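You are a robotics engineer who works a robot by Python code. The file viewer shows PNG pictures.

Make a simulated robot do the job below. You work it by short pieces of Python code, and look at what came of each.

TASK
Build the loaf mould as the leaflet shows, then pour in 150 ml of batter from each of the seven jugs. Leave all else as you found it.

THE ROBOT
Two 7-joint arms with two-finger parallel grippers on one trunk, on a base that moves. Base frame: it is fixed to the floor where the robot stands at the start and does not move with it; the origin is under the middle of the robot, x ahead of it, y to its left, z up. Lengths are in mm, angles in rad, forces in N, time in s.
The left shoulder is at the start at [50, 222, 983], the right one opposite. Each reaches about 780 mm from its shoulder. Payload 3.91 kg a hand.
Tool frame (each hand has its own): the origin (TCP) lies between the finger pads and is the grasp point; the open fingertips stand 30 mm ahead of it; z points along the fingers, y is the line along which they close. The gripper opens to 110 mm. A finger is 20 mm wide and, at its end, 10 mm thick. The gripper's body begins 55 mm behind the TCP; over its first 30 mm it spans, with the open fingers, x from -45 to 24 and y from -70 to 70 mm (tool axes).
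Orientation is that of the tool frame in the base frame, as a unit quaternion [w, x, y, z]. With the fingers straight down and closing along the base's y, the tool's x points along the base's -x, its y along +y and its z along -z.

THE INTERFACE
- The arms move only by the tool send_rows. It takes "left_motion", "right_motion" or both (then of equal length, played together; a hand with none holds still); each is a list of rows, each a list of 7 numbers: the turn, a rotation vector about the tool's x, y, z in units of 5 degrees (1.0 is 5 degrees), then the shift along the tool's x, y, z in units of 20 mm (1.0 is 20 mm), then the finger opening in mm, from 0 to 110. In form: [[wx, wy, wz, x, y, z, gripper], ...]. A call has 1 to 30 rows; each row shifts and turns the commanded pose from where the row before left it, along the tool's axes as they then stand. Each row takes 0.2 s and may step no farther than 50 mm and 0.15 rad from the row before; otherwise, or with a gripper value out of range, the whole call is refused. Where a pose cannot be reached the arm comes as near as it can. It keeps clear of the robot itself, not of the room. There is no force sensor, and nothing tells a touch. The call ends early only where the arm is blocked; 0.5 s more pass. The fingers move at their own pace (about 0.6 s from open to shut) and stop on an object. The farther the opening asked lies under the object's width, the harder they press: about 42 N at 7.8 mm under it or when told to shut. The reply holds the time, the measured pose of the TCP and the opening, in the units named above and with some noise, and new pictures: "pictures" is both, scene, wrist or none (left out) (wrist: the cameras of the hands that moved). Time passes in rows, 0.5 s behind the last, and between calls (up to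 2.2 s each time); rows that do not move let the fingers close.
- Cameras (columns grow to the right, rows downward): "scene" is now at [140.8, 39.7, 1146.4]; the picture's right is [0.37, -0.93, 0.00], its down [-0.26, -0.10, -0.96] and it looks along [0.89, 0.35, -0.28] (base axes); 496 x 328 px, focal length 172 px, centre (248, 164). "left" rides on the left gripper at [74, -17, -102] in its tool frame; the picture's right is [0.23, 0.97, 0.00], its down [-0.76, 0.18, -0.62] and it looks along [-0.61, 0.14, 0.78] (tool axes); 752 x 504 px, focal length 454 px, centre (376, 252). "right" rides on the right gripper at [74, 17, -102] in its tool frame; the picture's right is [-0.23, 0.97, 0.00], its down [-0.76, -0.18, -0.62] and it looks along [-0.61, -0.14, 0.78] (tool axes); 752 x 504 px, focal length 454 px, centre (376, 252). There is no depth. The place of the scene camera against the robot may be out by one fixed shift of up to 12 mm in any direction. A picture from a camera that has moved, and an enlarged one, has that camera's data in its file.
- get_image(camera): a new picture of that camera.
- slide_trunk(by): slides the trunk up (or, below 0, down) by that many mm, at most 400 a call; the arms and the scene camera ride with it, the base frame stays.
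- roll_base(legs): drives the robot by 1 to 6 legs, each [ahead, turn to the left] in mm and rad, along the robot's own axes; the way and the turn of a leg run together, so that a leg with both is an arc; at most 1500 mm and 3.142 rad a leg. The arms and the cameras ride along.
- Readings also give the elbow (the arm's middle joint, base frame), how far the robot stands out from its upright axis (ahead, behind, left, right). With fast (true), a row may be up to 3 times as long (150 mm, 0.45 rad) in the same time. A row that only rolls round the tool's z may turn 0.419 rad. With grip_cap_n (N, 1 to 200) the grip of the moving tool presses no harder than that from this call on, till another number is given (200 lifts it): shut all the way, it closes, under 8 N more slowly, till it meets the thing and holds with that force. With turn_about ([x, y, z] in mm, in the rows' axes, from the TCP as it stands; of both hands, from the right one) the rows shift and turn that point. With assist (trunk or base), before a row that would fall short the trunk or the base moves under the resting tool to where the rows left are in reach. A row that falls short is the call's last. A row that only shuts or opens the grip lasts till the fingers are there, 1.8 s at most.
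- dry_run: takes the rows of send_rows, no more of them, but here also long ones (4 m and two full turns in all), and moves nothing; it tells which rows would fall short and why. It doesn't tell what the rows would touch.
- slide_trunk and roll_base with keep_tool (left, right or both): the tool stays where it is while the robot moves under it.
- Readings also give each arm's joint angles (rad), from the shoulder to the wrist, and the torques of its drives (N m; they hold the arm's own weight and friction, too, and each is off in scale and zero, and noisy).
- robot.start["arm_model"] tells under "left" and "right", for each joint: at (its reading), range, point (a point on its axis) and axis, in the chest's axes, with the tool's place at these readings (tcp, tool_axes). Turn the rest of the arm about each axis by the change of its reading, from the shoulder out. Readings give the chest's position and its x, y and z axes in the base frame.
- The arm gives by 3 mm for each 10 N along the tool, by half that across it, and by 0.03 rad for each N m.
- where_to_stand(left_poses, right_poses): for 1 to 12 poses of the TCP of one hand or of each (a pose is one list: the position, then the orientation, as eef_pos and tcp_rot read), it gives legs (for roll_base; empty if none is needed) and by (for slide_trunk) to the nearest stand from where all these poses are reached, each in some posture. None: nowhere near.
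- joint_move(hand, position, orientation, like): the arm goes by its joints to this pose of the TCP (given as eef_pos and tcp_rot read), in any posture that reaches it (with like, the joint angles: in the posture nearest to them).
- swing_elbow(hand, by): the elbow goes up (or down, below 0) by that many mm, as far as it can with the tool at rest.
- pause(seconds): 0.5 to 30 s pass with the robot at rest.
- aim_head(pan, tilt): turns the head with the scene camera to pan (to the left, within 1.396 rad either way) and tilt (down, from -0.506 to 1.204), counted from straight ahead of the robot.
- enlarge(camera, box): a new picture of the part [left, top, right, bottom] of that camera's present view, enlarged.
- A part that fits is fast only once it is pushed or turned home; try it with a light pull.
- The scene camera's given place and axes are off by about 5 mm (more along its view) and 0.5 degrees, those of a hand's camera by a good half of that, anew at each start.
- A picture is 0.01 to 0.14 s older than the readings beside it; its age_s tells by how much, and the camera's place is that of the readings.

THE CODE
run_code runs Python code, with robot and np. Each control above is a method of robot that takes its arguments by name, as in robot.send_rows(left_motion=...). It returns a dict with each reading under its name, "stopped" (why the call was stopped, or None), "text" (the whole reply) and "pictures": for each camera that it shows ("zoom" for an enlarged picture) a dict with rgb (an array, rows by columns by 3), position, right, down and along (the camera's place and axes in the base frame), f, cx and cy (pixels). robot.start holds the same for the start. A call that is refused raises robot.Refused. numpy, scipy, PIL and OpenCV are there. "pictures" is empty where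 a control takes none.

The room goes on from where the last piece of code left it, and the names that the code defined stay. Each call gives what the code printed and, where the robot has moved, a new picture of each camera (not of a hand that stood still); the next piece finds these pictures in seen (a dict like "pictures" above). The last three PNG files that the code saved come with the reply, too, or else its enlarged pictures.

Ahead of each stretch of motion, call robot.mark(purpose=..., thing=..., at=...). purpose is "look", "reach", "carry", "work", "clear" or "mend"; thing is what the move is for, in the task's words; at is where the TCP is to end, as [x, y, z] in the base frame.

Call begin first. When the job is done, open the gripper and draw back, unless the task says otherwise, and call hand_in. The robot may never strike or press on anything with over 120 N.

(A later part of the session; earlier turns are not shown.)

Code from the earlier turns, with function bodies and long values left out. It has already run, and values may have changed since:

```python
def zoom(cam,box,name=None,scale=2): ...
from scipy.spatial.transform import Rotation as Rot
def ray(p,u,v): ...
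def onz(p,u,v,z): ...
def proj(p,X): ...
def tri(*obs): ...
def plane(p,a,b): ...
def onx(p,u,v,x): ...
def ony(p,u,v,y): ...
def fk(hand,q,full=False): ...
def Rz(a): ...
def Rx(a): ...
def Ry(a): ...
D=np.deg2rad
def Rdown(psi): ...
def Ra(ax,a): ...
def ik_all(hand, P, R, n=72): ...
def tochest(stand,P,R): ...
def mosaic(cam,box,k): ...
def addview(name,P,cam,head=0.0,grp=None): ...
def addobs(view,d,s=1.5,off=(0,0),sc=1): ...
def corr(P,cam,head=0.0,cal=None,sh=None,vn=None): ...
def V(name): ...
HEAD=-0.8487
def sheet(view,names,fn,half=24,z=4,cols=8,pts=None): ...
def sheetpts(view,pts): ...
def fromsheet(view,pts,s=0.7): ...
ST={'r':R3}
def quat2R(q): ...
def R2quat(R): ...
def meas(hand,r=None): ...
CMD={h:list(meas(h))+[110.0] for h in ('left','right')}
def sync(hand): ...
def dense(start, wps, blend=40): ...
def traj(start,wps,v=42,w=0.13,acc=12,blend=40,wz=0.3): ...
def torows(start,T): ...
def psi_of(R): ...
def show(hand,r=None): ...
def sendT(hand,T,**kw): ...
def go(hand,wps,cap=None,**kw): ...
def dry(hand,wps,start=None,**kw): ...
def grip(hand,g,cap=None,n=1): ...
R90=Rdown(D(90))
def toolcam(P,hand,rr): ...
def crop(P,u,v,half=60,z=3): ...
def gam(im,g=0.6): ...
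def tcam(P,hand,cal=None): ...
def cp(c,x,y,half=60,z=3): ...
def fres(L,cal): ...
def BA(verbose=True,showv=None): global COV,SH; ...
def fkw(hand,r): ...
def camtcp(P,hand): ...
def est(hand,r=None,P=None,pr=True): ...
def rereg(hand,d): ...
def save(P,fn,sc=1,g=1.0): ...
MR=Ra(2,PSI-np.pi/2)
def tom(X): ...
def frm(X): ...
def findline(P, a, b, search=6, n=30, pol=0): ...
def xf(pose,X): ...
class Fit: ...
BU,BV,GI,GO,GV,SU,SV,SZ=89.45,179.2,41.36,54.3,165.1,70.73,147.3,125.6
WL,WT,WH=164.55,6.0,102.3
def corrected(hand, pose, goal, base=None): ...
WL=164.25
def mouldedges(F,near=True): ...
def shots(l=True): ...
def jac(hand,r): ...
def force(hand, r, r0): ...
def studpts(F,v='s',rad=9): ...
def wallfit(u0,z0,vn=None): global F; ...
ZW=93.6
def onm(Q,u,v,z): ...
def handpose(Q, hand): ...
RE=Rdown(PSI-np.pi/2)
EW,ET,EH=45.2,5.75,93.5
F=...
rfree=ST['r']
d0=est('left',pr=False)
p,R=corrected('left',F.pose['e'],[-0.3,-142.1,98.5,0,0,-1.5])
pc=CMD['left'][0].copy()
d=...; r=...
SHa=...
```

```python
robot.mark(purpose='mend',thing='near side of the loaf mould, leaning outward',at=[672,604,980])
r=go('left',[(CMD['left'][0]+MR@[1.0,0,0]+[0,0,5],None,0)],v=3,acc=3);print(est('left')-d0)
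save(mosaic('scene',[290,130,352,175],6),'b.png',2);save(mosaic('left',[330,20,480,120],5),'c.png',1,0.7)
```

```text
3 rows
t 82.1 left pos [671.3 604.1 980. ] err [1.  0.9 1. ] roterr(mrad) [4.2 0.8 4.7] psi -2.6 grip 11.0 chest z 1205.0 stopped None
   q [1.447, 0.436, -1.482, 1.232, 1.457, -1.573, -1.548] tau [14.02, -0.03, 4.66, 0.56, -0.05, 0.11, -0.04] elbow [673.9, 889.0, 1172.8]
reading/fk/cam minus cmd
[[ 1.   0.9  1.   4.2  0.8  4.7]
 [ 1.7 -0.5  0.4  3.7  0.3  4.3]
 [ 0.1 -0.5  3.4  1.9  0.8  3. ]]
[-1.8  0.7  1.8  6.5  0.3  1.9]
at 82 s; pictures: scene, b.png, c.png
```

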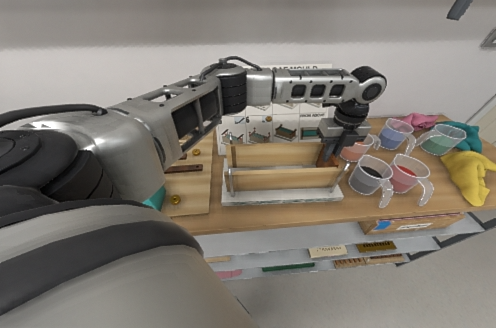

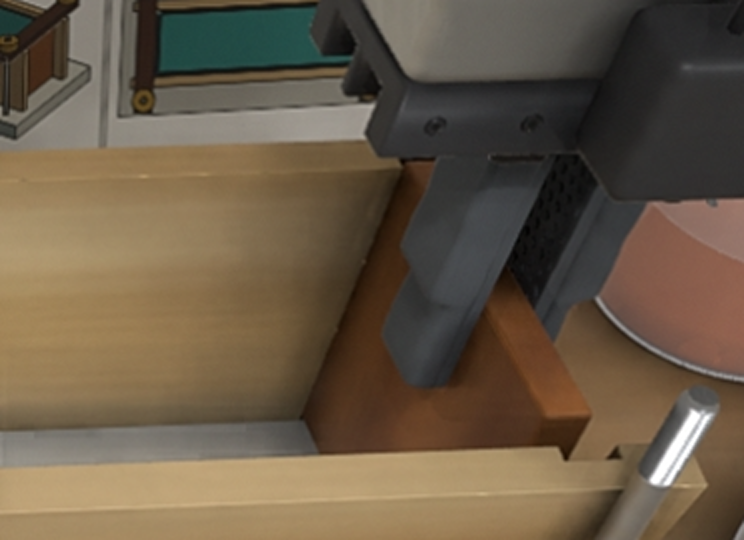

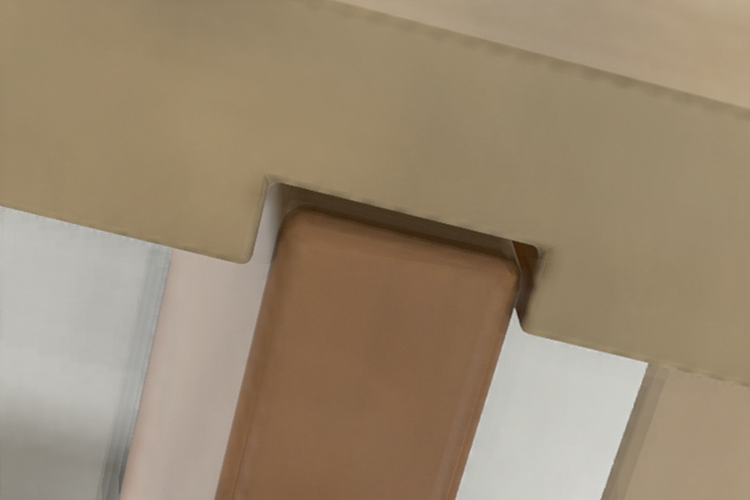

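```python
rereg('left',np.array([1.2,0,0,1,0,3]))
r=grip('left',22)
p0=CMD['left'][0].copy()
wp=[(p0+[0,0,52],None,22,20,20),(frm([-87,-70,148]),RE,22,None,18),(frm([-87,-70,108]),RE,22,15,6),(frm([-65.2,-70,108]),RE,22,4)]
rr=dry('left',wp)
if 'every row' in rr['text']:
    r=go('left',wp);est('left')
    save(mosaic('scene',[212,130,352,210],6),'a.png',2);save(mosaic('right',[420,0,620,164],5),'c.png',1)
```

```text
t 83.1 left pos [671.8 603.5 980.3] err [0.3 0.3 1.3] roterr(mrad) [1.2 0.9 1.7] psi -2.6 grip 22.4 chest z 1205.8 stopped None
   q [1.445, 0.436, -1.482, 1.234, 1.456, -1.571, -1.548] tau [15.29, -0.31, 4.92, 0.69, -0.02, -0.08, 0.03] elbow [673.9, 889.0, 1172.8]
16 rows: every row is in reach
16 rows
t 86.6 left pos [610.9 680.1 993.1] err [ 1.2 -0.1 -0.3] roterr(mrad) [-0. -2.  0.] psi -2.7 grip 22.4 chest z 1204.5 stopped None
   q [1.447, 0.67, -1.482, 1.775, 1.477, -1.6, -1.241] tau [12.76, 0.06, 5.45, 0.55, 0.01, -0.07, 0.02] elbow [695.8, 954.9, 1176.5]
reading/fk/cam minus cmd
[[ 1.2 -0.1 -0.3 -0.  -2.   0. ]
 [ 0.7  0.4 -0.3 -2.1 -0.4  0.7]
 [-0.1  0.9  0.5 -1.7 -0.3  0.7]]
at 87 s; pictures: scene, left, a.png, c.png
```

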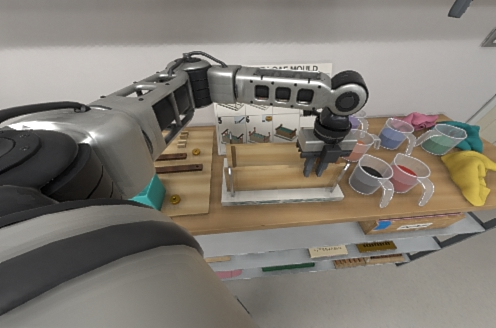

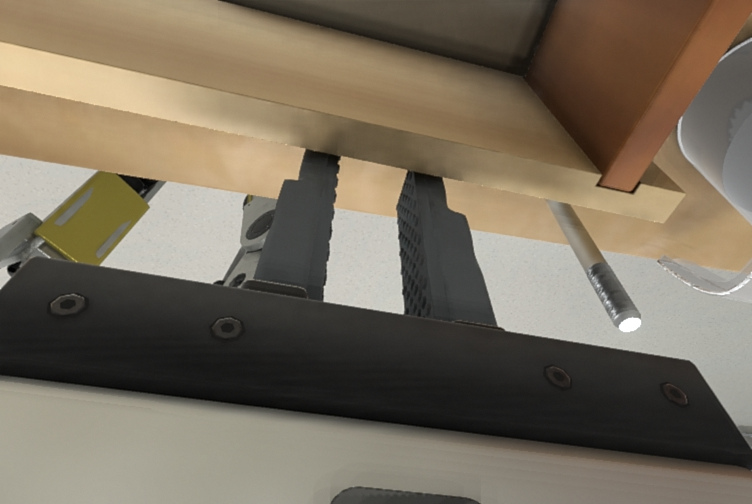

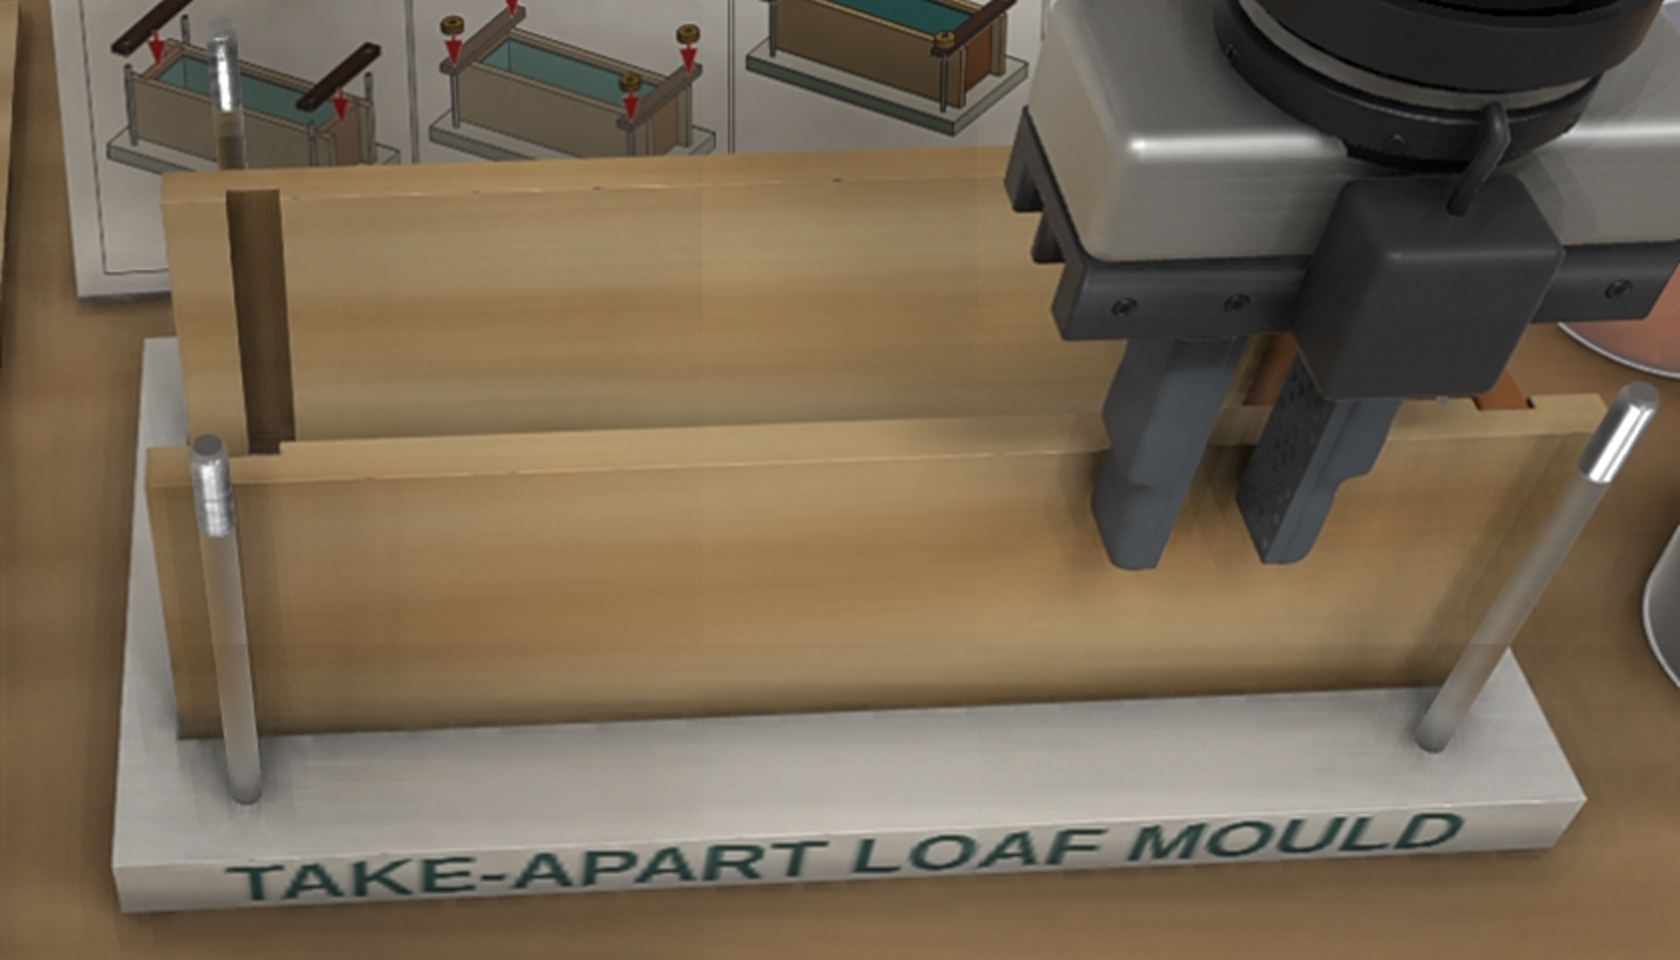

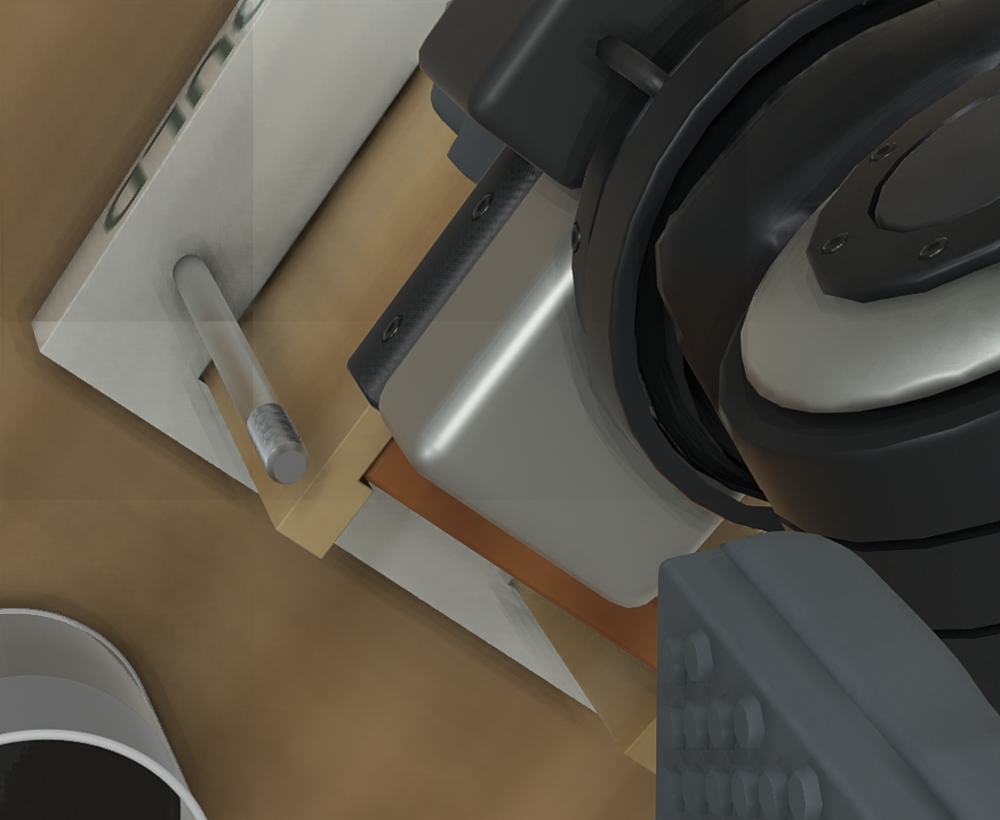

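```python
robot.mark(purpose='reach',thing='second end plate of the loaf mould',at=[692,1328,964])
wp=[(frm([-72,-70,118]),RE,22,10,5),(frm([-66,-60,180]),RE,22,25,30),([700,960,1080],Rdown(D(45)),22,None,80),([692.2,1327.8,1050],R90,21,None,30),([692.2,1327.8,1005],R90,21,20)]
rr=dry('left',wp,w=0.145)
if 'every row' in rr['text']:
    r=go('left',wp,w=0.145);est('left')
    M10=mosaic('left',[150,0,650,330],3);save(M10,'a.png')
    SHb=dict(s=corr(mosaic('scene',[212,130,352,210],6),'scene',HEAD),r=corr(mosaic('right',[420,0,620,164],5),'right'));save(SHb['s'],'b.png',2);save(SHb['r'],'c.png')
```

```text
24 rows: every row is in reach
24 rows
t 91.8 left pos [ 692.9 1327.8 1004.1] err [ 0.7  0.  -0.9] roterr(mrad) [-2.8  2.8 -2.8] psi 89.8 grip 22.4 chest z 1203.6 stopped None
   q [1.613, 2.501, -1.593, 1.709, 1.539, -1.58, -1.515] tau [-5.33, -0.69, 5.32, 0.34, -0.07, -0.02, -0.01] elbow [404.4, 1322.9, 1191.3]
reading/fk/cam minus cmd
[[ 0.7  0.  -0.9 -2.8  2.8 -2.8]
 [ 0.9  1.   0.2 -1.1  1.7 -1.1]
 [ 1.7  1.2  1.7 -3.6  0.8 -3.1]]
at 92 s; pictures: scene, left, a.png, b.png, c.png
```

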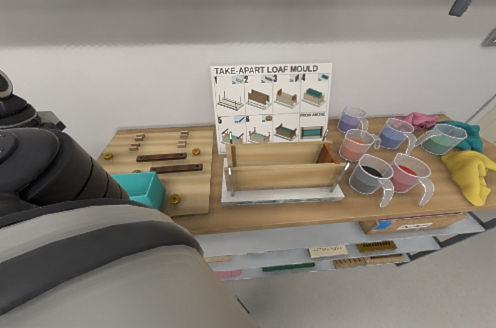

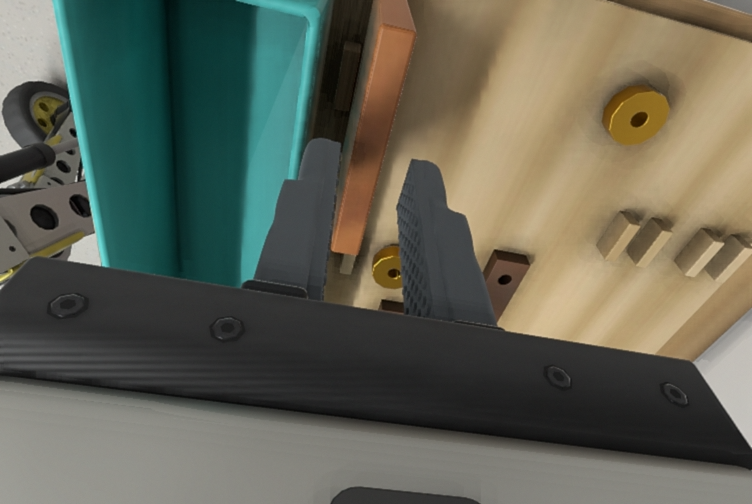

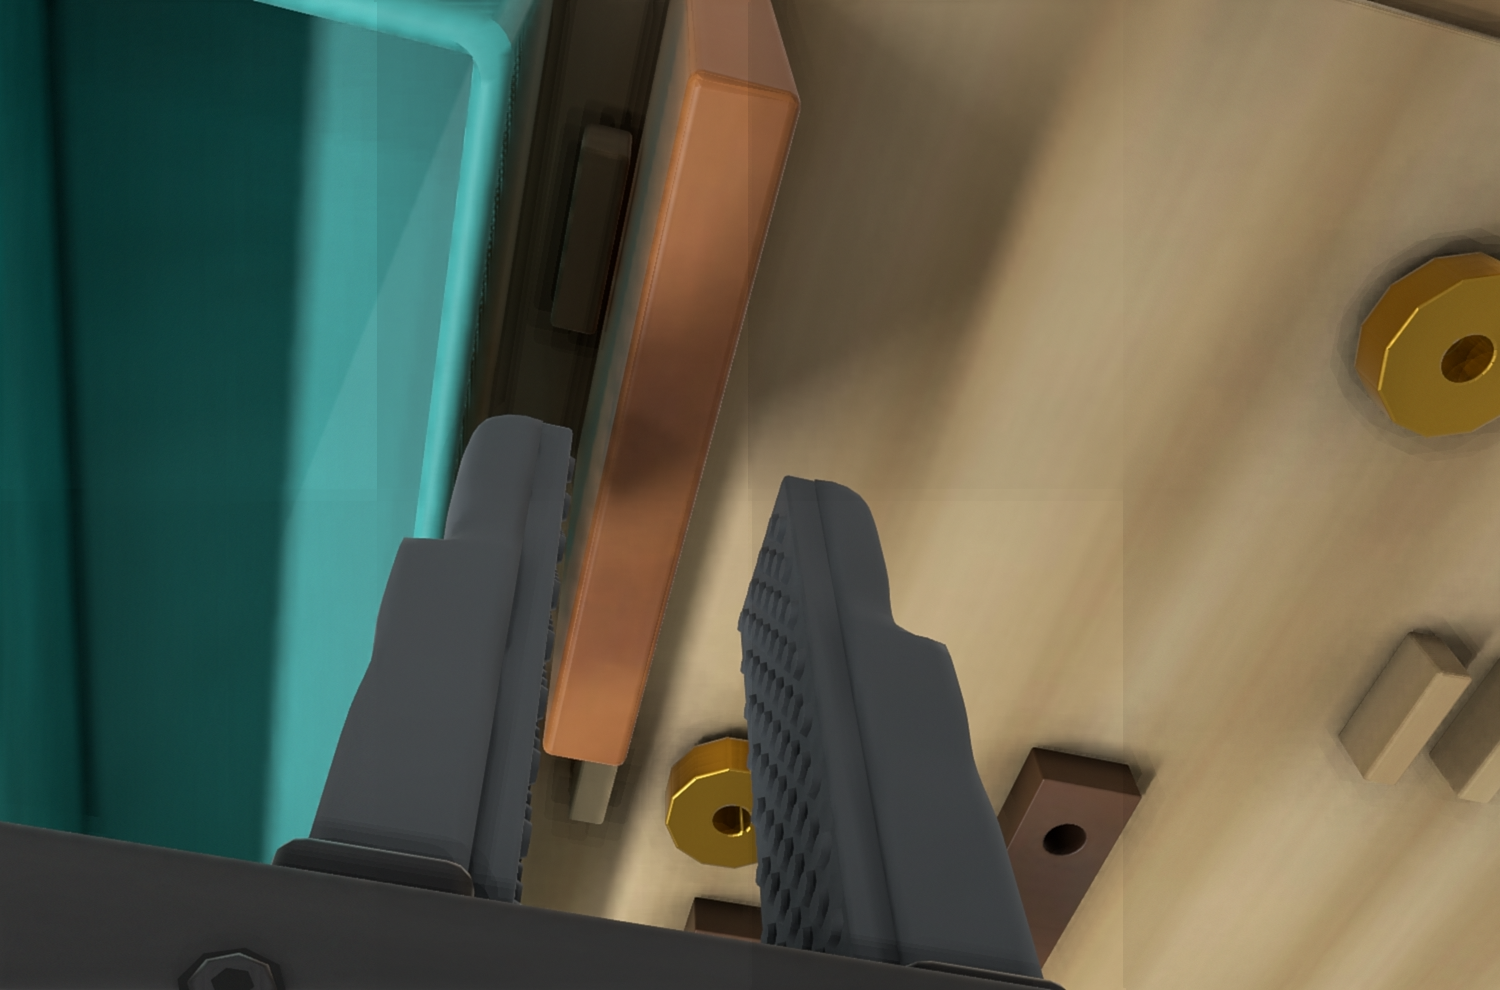

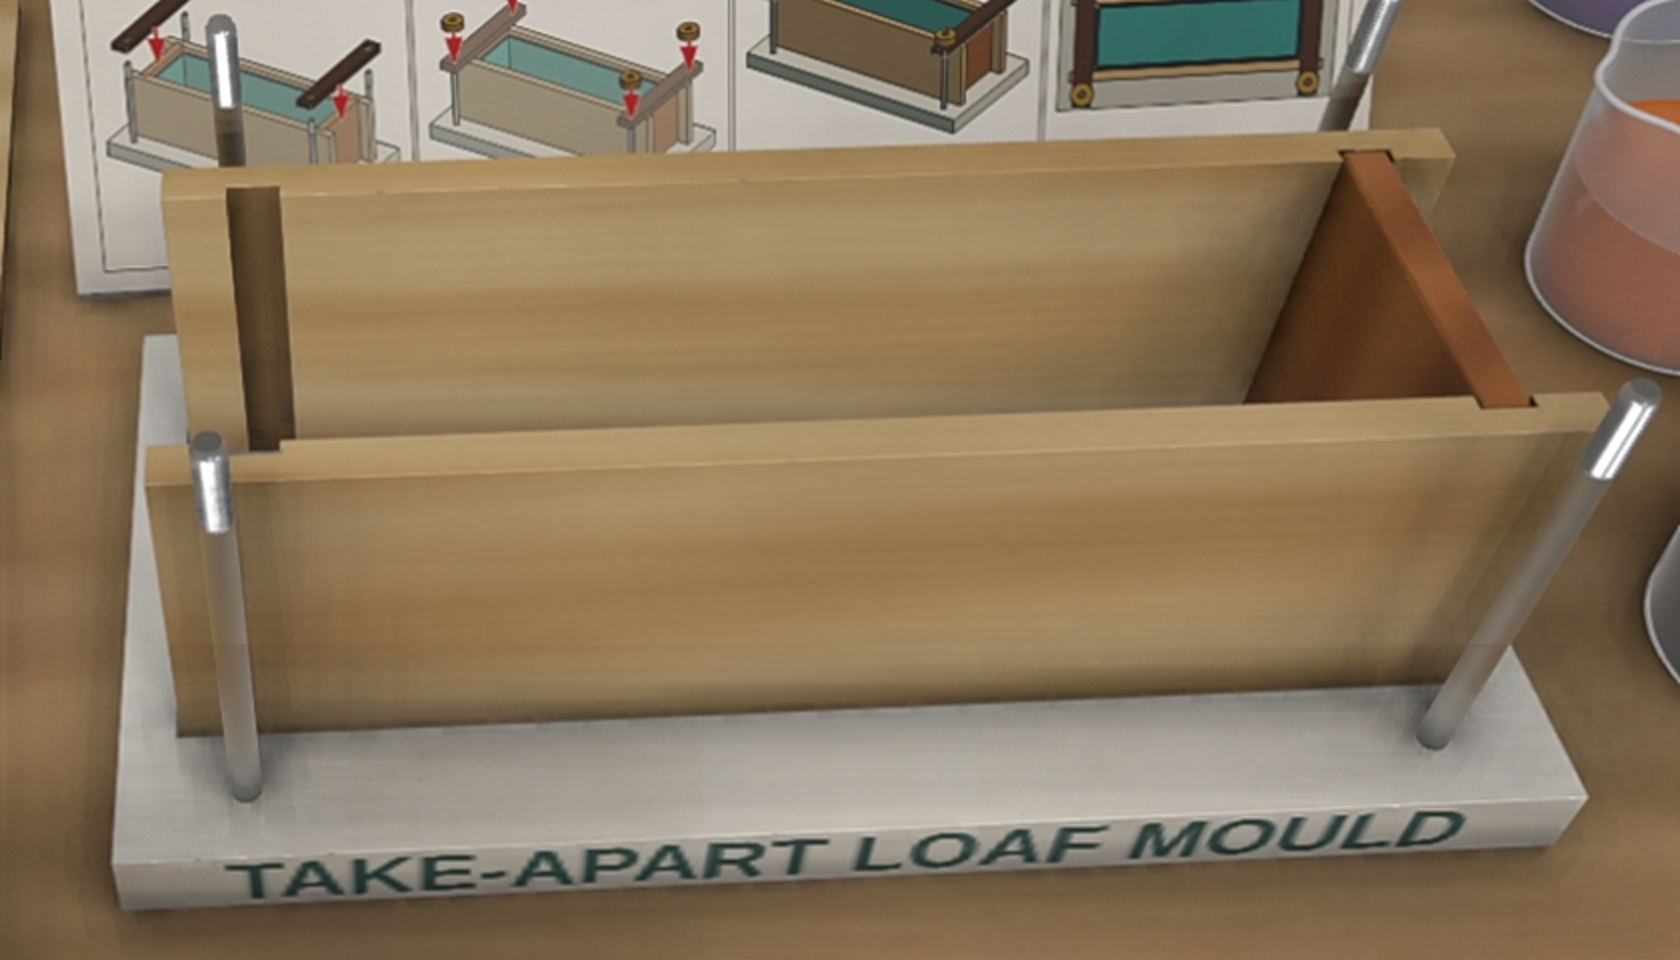

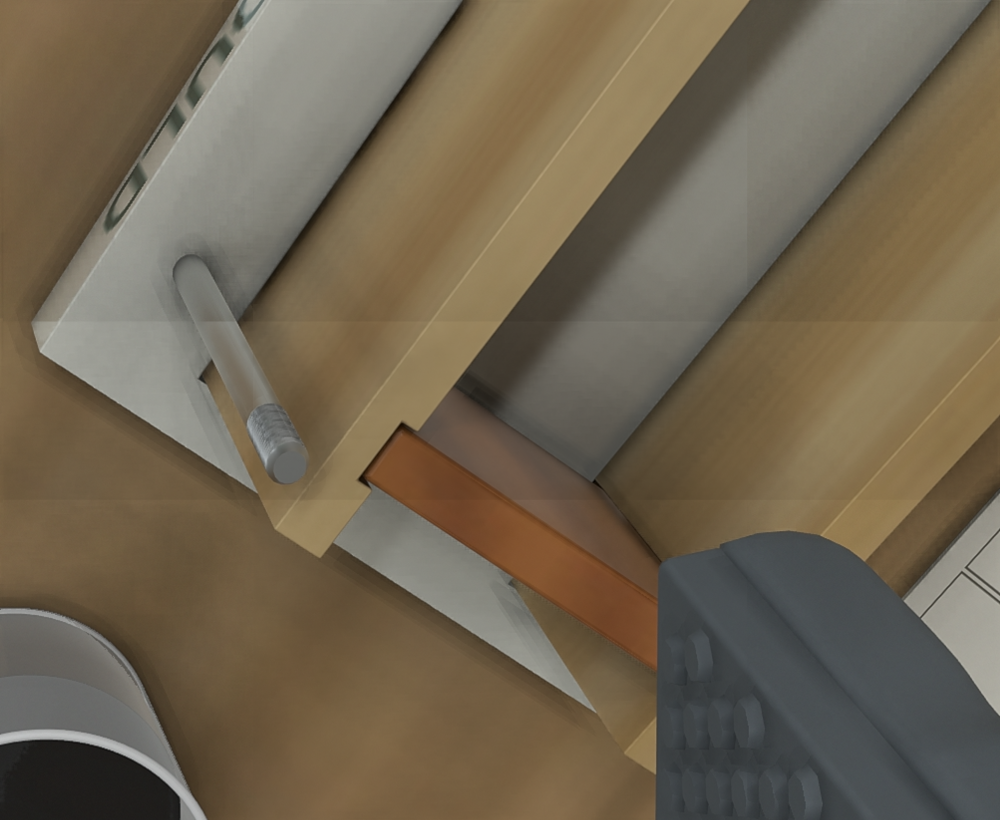

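```python
addview('l10',M10,'left');addobs('l10',dict(nutC=(732,821),bar2_l=(1065,839),nutA=(1468,358)),0.9);addobs('l10',dict(e2_nl=(696,69),e2_fl=(799,94),e2_nr=(544,752),e2_fr=(622,765)),3)
BA(showv=['l10'])
ph,Rh=handpose(V('l10'),'left');dr=1000*Rot.from_matrix(Rh@CMD['left'][1].T).as_rotvec();print(ph,dr)
E2=np.mean([onz(V('l10'),u,v,962) for u,v in [(694,67),(801,92),(543,753),(623,766)]],0);print(E2)
# slots at the left end
F=Fit(SHb,dict(w=([-47.83,-0.7,-8.7,0,0,0],[0.4,0.6,0.2,0.5,15,3]),w1=([47.83,-0.7,-8.7,0,0,0],[0.4,0.6,0.2,0.5,15,3])))
F.point('s',None,[-SU,SV,SZ],207/2,441/2);F.point('s',None,[-SU,-SV,SZ],1641/2,390/2);F.point('s',None,[SU,SV,SZ],221/2,24/2);F.point('r',None,[-SU,-SV,SZ],288,465,1)
F.solve(False)
F.edge('s',None,[-GO,-120,0],[-GO,130,0],3);F.edge('r',None,[-85,-BV,0],[-60,-BV,0],4);F.edge('r',None,[-20,-BV,0],[40,-BV,0],4);F.edge('s',None,[-85,-BV,0],[-55,-BV,0],4);F.edge('s',None,[-85,BV,0],[-20,BV,0],3);F.edge('s',None,[50,BV,0],[85,BV,0],3);F.edge('r',None,[GI,-130,0],[GI,-10,0],4)
for o in ('w','w1'):
    F.edge('s',o,[-WT,WL,30],[-WT,WL,WH-5],3);F.edge('s',o,[WT,-130,WH],[WT,130,WH],4);F.edge('r',o,[WT,-100,WH],[WT,-70,WH],8)
F.edge('r','w',[-WT,-WL,WH],[WT,-WL,WH],6);F.edge('s','w1',[-WT,-WL,85],[-WT,-WL,WH-2],3)
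F.solve()
print([onm(F.cam('s'),u/2,v/2,ZW) for u,v in [(227,188),(279,186),(280,441),(280,451)]])
```

```text
cost 42.0 n 172
scene [ -0.8  -2.1   3.  -10.1   2.    0.9] +- [1.8 2.6 3.2 1.3 1.3 1.2]
left [ 0.8  3.  -3.8  0.1  5.2  3.5] +- [0.2 0.3 0.4 1.2 1.1 0.6]
right [-0.4 -0.5  2.3  0.4  3.7  1.3] +- [0.9 1.  1.  1.6 1.3 1.3]
shift [-1.5  0.7  3.6]
l10 rms 0.73 [-0.5 -0.3  1.   0.2 -0.2 -0.5] []
[ 693.4 1328.5 1005.8] [-3.6  1.3 -2.8]
[ 692.4 1327.8  962. ]
s [-0.   0.2  0.1  0.7  0.   0.3]
r [ 0.4 -0.5  0.2  1.   1.1 -0.7]
w [-47.75, -0.38, -8.76, -0.03, 5.93, 0.02] +- [0.39, 0.11, 0.19, 0.49, 4.35, 1.47]
w1 [47.79, -0.36, -8.68, -0.02, -0.48, -0.26] +- [0.38, 0.21, 0.19, 0.49, 4.6, 1.77]
  big s None [ -70.7 -147.3  125.6] [820.5 195. ] [ 1.7 -0.5]
[array([ 45.7, 147.5,  93.6]), array([ 45.8, 134.5,  93.6]), array([-41.3, 134.3,  93.6]), array([-44.3, 134.3,  93.6])]
at 92 s; pictures: none, as the robot has not moved
```

```python
rereg('left',np.array([1.0,0.6,0.5,-3,1.3,-2.5]))
r=go('left',[([692.3,1327.8,985],R90,21,20,10),([692.3,1327.8,964],R90,21,12)],v=30)
r=grip('left',0);d=est('left')
Mg=mosaic('left',[330,20,480,120],5);save(Mg,'a.png')
p0=CMD['left'][0].copy();tg=frm([0.3,141.0,194.5])
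wp=[(p0+[0,0,105],None,0,28,25),([700,1060,1120],Rdown(D(30)),0,None,60),([tg[0],tg[1],1118],RE,0,None,25),(tg,RE,0,15)]
rr=dry('left',wp,w=0.145)
if 'every row' in rr['text'] and 10<r['left_gripper_width']<13:
    robot.mark(purpose='carry',thing='second end plate of the loaf mould',at=[float(tg[0]),float(tg[1]),982])
    r=go('left',wp,w=0.145);est('left')
    SHc=dict(s=corr(mosaic('scene',[205,110,287,210],6),'scene',HEAD),l=corr(mosaic('left',[150,0,650,330],3),'left'))
    save(SHc['s'],'b.png',2);save(SHc['l'],'c.png')
```

```text
4 rows
t 93.0 left pos [ 693.1 1328.2  963.6] err [ 0.8  0.4 -0.4] roterr(mrad) [-2.8  2.8 -2.8] psi 89.8 grip 22.4 chest z 1203.6 stopped None
   q [1.656, 2.503, -1.723, 1.702, 1.491, -1.482, -1.515] tau [-5.57, -1.05, 5.33, 0.57, -0.04, -0.02, 0.04] elbow [405.8, 1324.9, 1178.9]
t 93.5 left pos [ 693.  1328.2  963.3] err [ 0.7  0.4 -0.7] roterr(mrad) [-2.8  2.8 -2.8] psi 89.8 grip 11.2 chest z 1203.6 stopped None
   q [1.656, 2.503, -1.724, 1.702, 1.491, -1.48, -1.515] tau [-5.81, -1.84, 5.56, 0.49, 0.0, -0.09, 0.02] elbow [405.8, 1324.9, 1178.9]
reading/fk/cam minus cmd
[[ 0.7  0.4 -0.7 -2.8  2.8 -2.8]
 [-0.7  0.4 -0.9 -1.6  1.6 -0.7]
 [-0.3 -1.8 -0.9 -2.8  1.  -1. ]]
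20 rows: every row is in reach
20 rows
t 97.9 left pos [ 687.1  888.6 1075.6] err [ 1.8  0.7 -4.3] roterr(mrad) [-2.  0.  2.] psi -2.6 grip 11.2 chest z 1204.4 stopped None
   q [1.171, 1.386, -0.906, 2.14, 1.658, -1.836, -1.593] tau [7.02, 3.13, 4.8, -0.21, 0.0, -0.06, -0.01] elbow [673.7, 1167.5, 1189.5]
reading/fk/cam minus cmd
[[ 1.8  0.7 -4.3 -2.   0.   2. ]
 [ 2.7  0.6 -3.8 -1.5  0.4  6.3]
 [ 1.2  0.6 -2.  -3.1  0.2  5.2]]
at 98 s; pictures: scene, left, a.png, b.png, c.png
```

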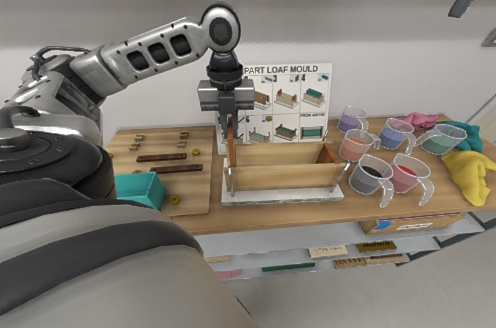

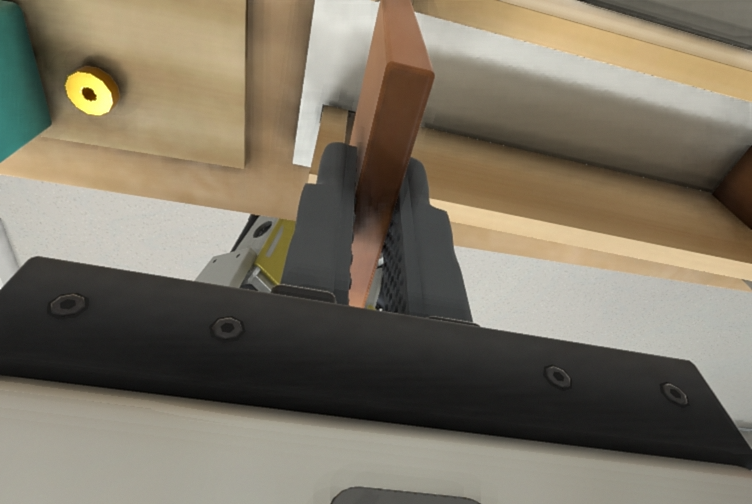

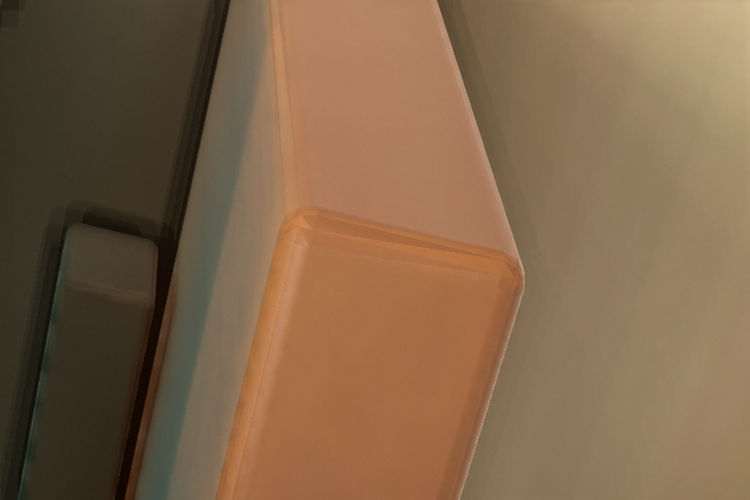

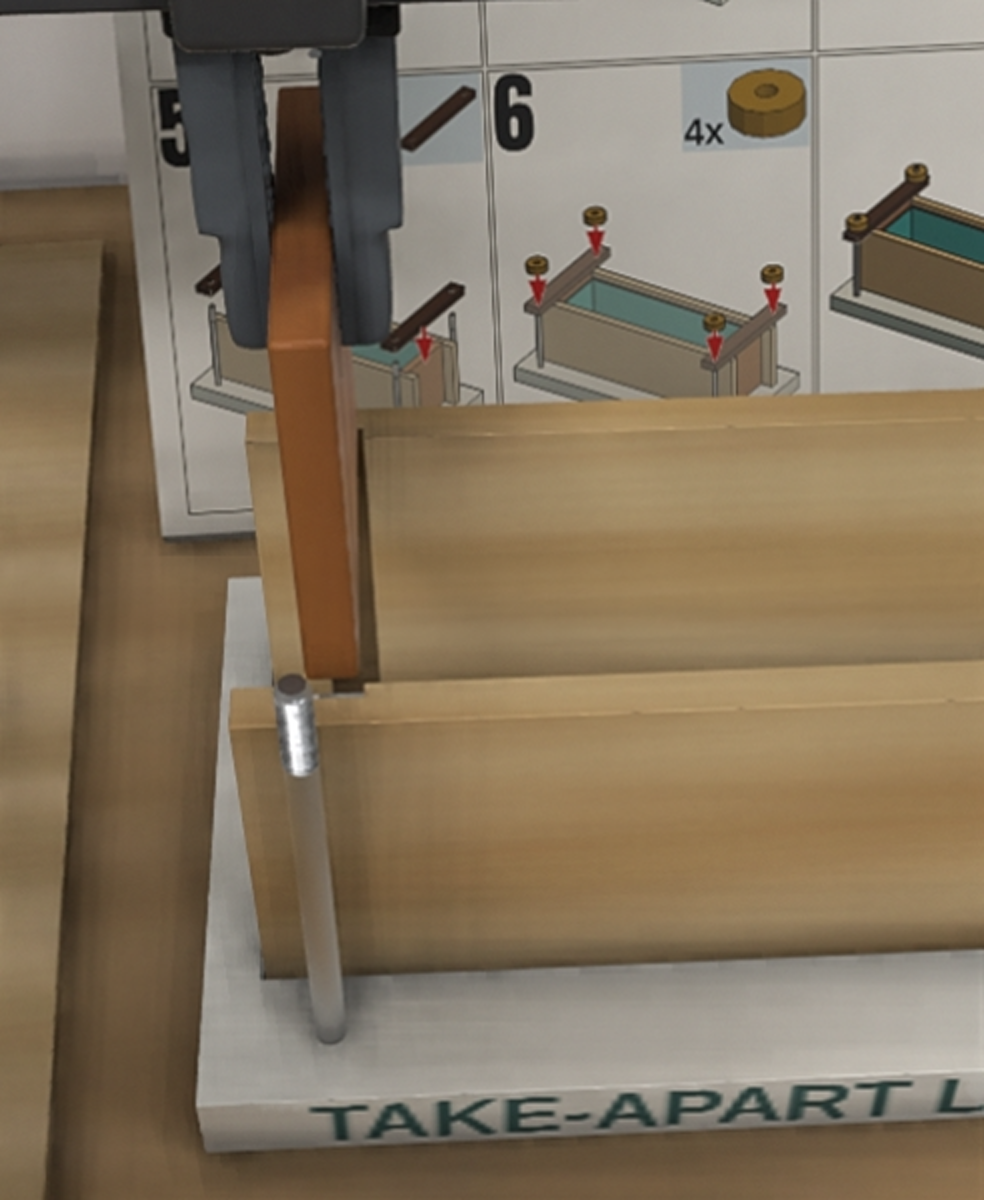

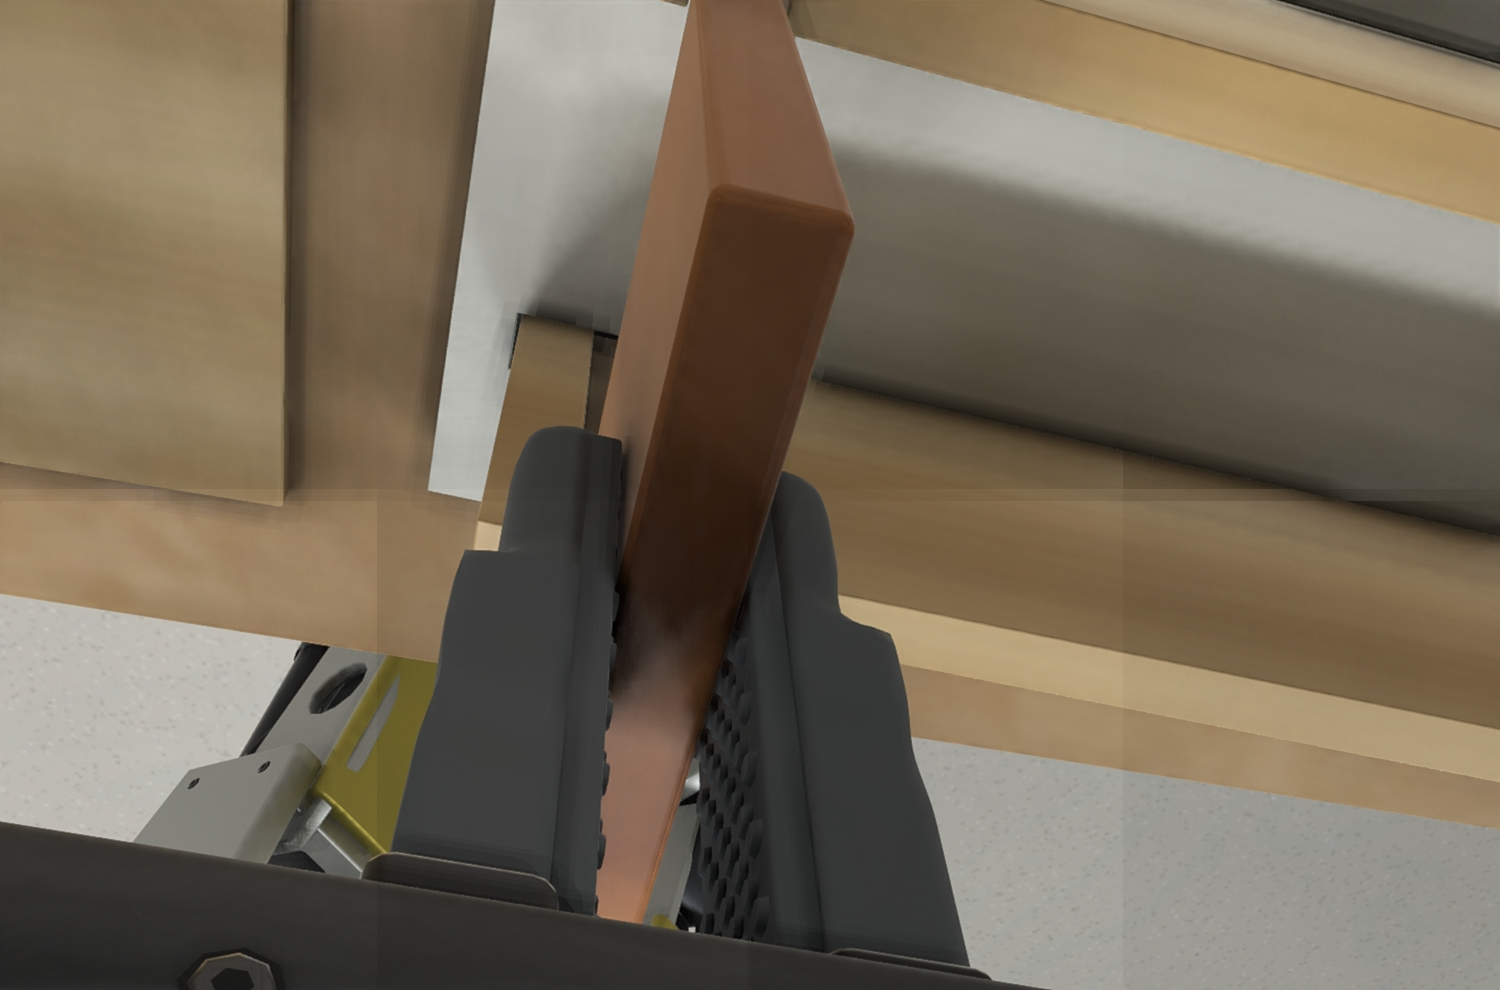

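```python
EH=92.0;pw,pw1=F.pose['w'],F.pose['w1']
F=Fit(SHc,dict(e=([1,141,97,0,0,0],[5,5,3,6,6,6]),w=(pw,[0.2,0.2,0.2,0.5,3,1]),w1=(pw1,[0.2,0.2,0.2,0.5,3,1])))
F.point('s',None,[-SU,SV,SZ],292/2,685/2);F.point('s',None,[BU,BV,0],228/2,578/2);F.point('s',None,[-BU,BV,0],196/2,1107/2);F.point('l',None,[-BU,BV,0],428,490,1);F.point('l',None,[-GI,GV,0],517,313,1)
F.solve(False)
F.edge('s',None,[-GO,30,0],[-GO,130,0],3);F.edge('s',None,[-85,BV,0],[-20,BV,0],3);F.edge('s',None,[50,BV,0],[85,BV,0],3);F.edge('l',None,[-80,BV,0],[30,BV,0],5)
for o in ('w','w1'):
    F.edge('s',o,[-WT,WL,30],[-WT,WL,WH-5],3);F.edge('s',o,[WT,0,WH],[WT,130,WH],4)
F.edge('l','w',[WT,-130,WH],[WT,-70,WH],4,px=[(850,597),(1490,728)]);F.edge('l','w1',[-WT,-130,WH],[-WT,-70,WH],4,px=[(805,38),(1490,221)])
F.edge('l','e',[EW,-ET,0],[EW,-ET,EH],3,px=[(784,10),(850,208)]);F.edge('l','e',[-EW,ET,0],[EW,ET,0],3,px=[(685,10),(601,410)]);F.edge('l','e',[-EW,-ET,EH],[EW,-ET,EH],3,px=[(852,243),(785,465)]);F.edge('l','e',[EW,-ET,EH],[EW,ET,EH],4,px=[(728,186),(845,214)],sig=4)
F.edge('s','e',[-EW,-ET,0],[-EW,ET,0],2,px=[(312/2,678/2),(354/2,677/2)]);F.edge('s','e',[-EW,ET,0],[-EW,ET,EH],2,px=[(272/2,360/2),(306/2,665/2)]);F.edge('s','e',[EW,-ET,EH],[EW,ET,EH],2,px=[(281/2,88/2),(317/2,87/2)]);F.edge('s','e',[-EW,-ET,0],[EW,-ET,0],2,px=[(357/2,440/2),(358/2,665/2)],sig=1)
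F.solve()
ph,Rh=handpose(F.cam('l'),'left');print('hand',tom(ph),1000*Rot.from_matrix(MR.T@Rh@Rdown(0).T).as_rotvec())
F.draw('s','a.png',2)
```

```text
s [-0.4  0.3 -0.1  0.5  1.  -0.1]
l [ 0.2 -0.3  0.5 -1.5 -2.  -0.6]
e [1.23, 141.63, 98.39, -2.66, -3.17, 5.9] +- [0.28, 0.14, 0.29, 1.4, 2.89, 1.83]
w [-47.83, -0.45, -8.61, 0.04, 3.61, 0.05] +- [0.19, 0.15, 0.18, 0.49, 2.31, 0.82]
w1 [47.8, -0.34, -8.76, -0.05, -0.21, 0.07] +- [0.18, 0.15, 0.18, 0.49, 2.24, 0.78]
  big l e [45.2 -5.8 92. ] [45.2  5.8 92. ] [10.8 10.7]
hand [  1.3 141.7 192. ] [-1.5  1.9  4.4]
at 98 s; pictures: a.png
```

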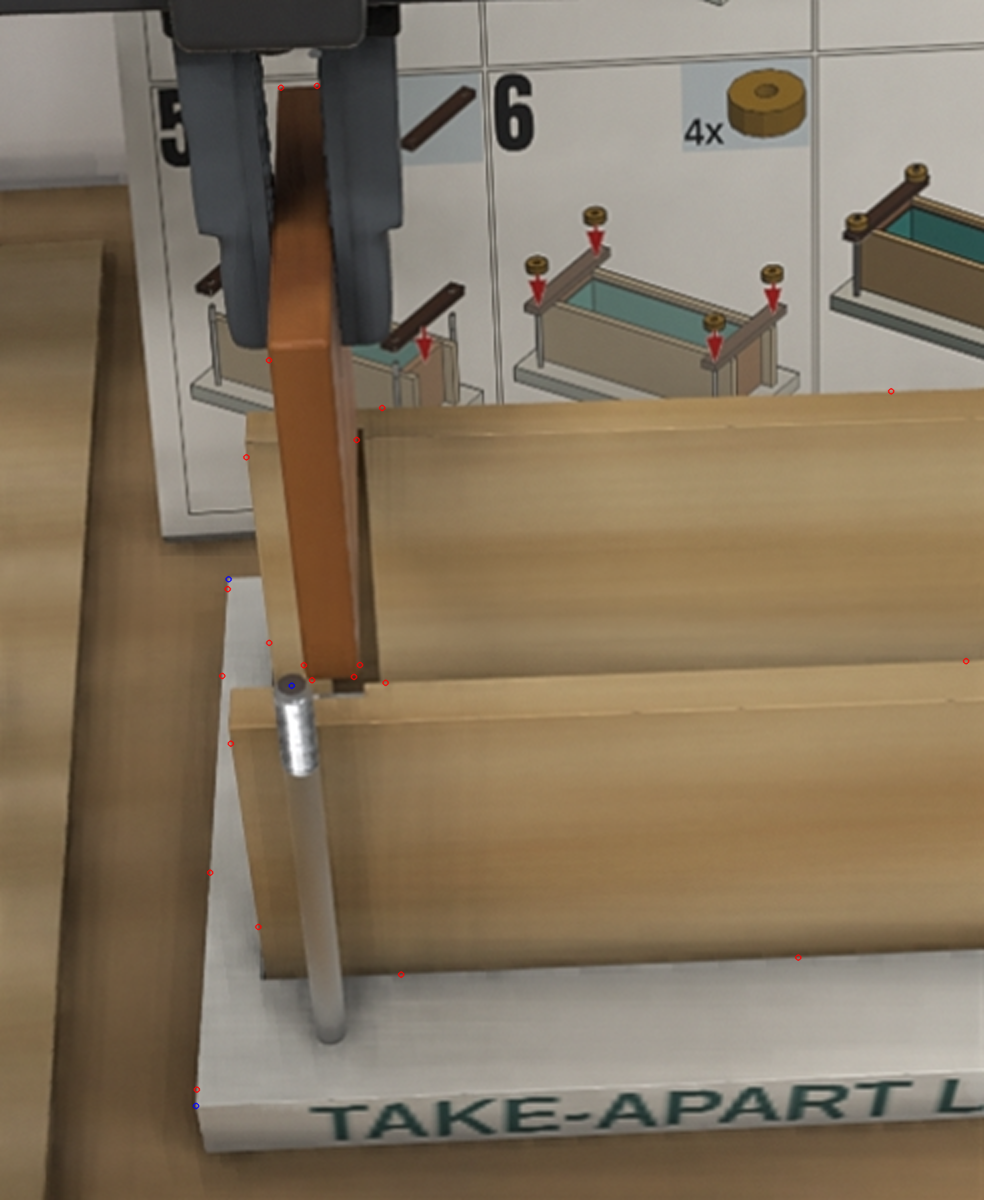

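```python
robot.mark(purpose='work',thing='second end plate into its slots',at=[685,888,980])
rfree=ST['r'];d0=est('left',pr=False)
p,R=corrected('left',[1.2,141.6,98,-2,-0.5,5.3],[0.6,141.0,95.5,0,0,1])
r=go('left',[(p,R,0,3,0),(p+[0,0,-8],R,0,3)],v=3,acc=3);d=est('left')-d0;print(d);force('left',r,rfree)
if d[2]<2.5:
    r=go('left',[(p+[0,0,-72],R,0)],v=12,acc=5);d=est('left')-d0;print(d)
SHd=dict(s=corr(mosaic('scene',[212,130,352,210],6),'scene',HEAD),l=corr(mosaic('left',[200,0,700,250],3),'left'),r=corr(mosaic('right',[420,0,620,164],5),'right'))
save(SHd['s'],'a.png',2);save(SHd['l'],'c.png',1,0.7)
```

```text
4 rows
t 99.0 left pos [ 686.1  888.1 1066.5] err [ 1.4  1.  -2.9] roterr(mrad) [ 3.9 -4.6 -1.7] psi -3.1 grip 11.2 chest z 1204.4 stopped None
   q [1.152, 1.382, -0.918, 2.149, 1.637, -1.82, -1.595] tau [6.65, 3.31, 4.73, 0.12, -0.07, -0.01, -0.02] elbow [674.7, 1166.6, 1188.9]
reading/fk/cam minus cmd
[[ 1.4  1.  -2.9  3.9 -4.6 -1.7]
 [ 1.7  0.1 -2.2  4.1 -2.3  0.6]
 [-0.3 -0.1 -1.   5.4 -0.3 -1.2]]
[-1.  -0.3  1.3  6.6 -2.6 -5.2]
F [-1.1  1.6 -1.4] M [-0.35, -0.28, -0.01]
7 rows
t 100.7 left pos [ 686.6  887.2 1002.9] err [ 1.9  0.1 -2.5] roterr(mrad) [ 3.9 -2.6 -1.7] psi -3.1 grip 11.2 chest z 1204.4 stopped None
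   q [1.005, 1.407, -1.002, 2.164, 1.503, -1.635, -1.616] tau [6.79, 4.16, 4.96, 0.25, -0.04, -0.04, 0.0] elbow [666.2, 1172.5, 1176.5]
reading/fk/cam minus cmd
[[ 1.9  0.1 -2.5  3.9 -2.6 -1.7]
 [ 1.9  0.4 -1.9  5.8 -0.5 -0.2]
 [-0.2  1.8 -0.9  3.6  0.2  1.2]]
[-0.7  0.1  1.6  6.6 -1.2 -4.8]
at 101 s; pictures: scene, left, a.png, c.png
```

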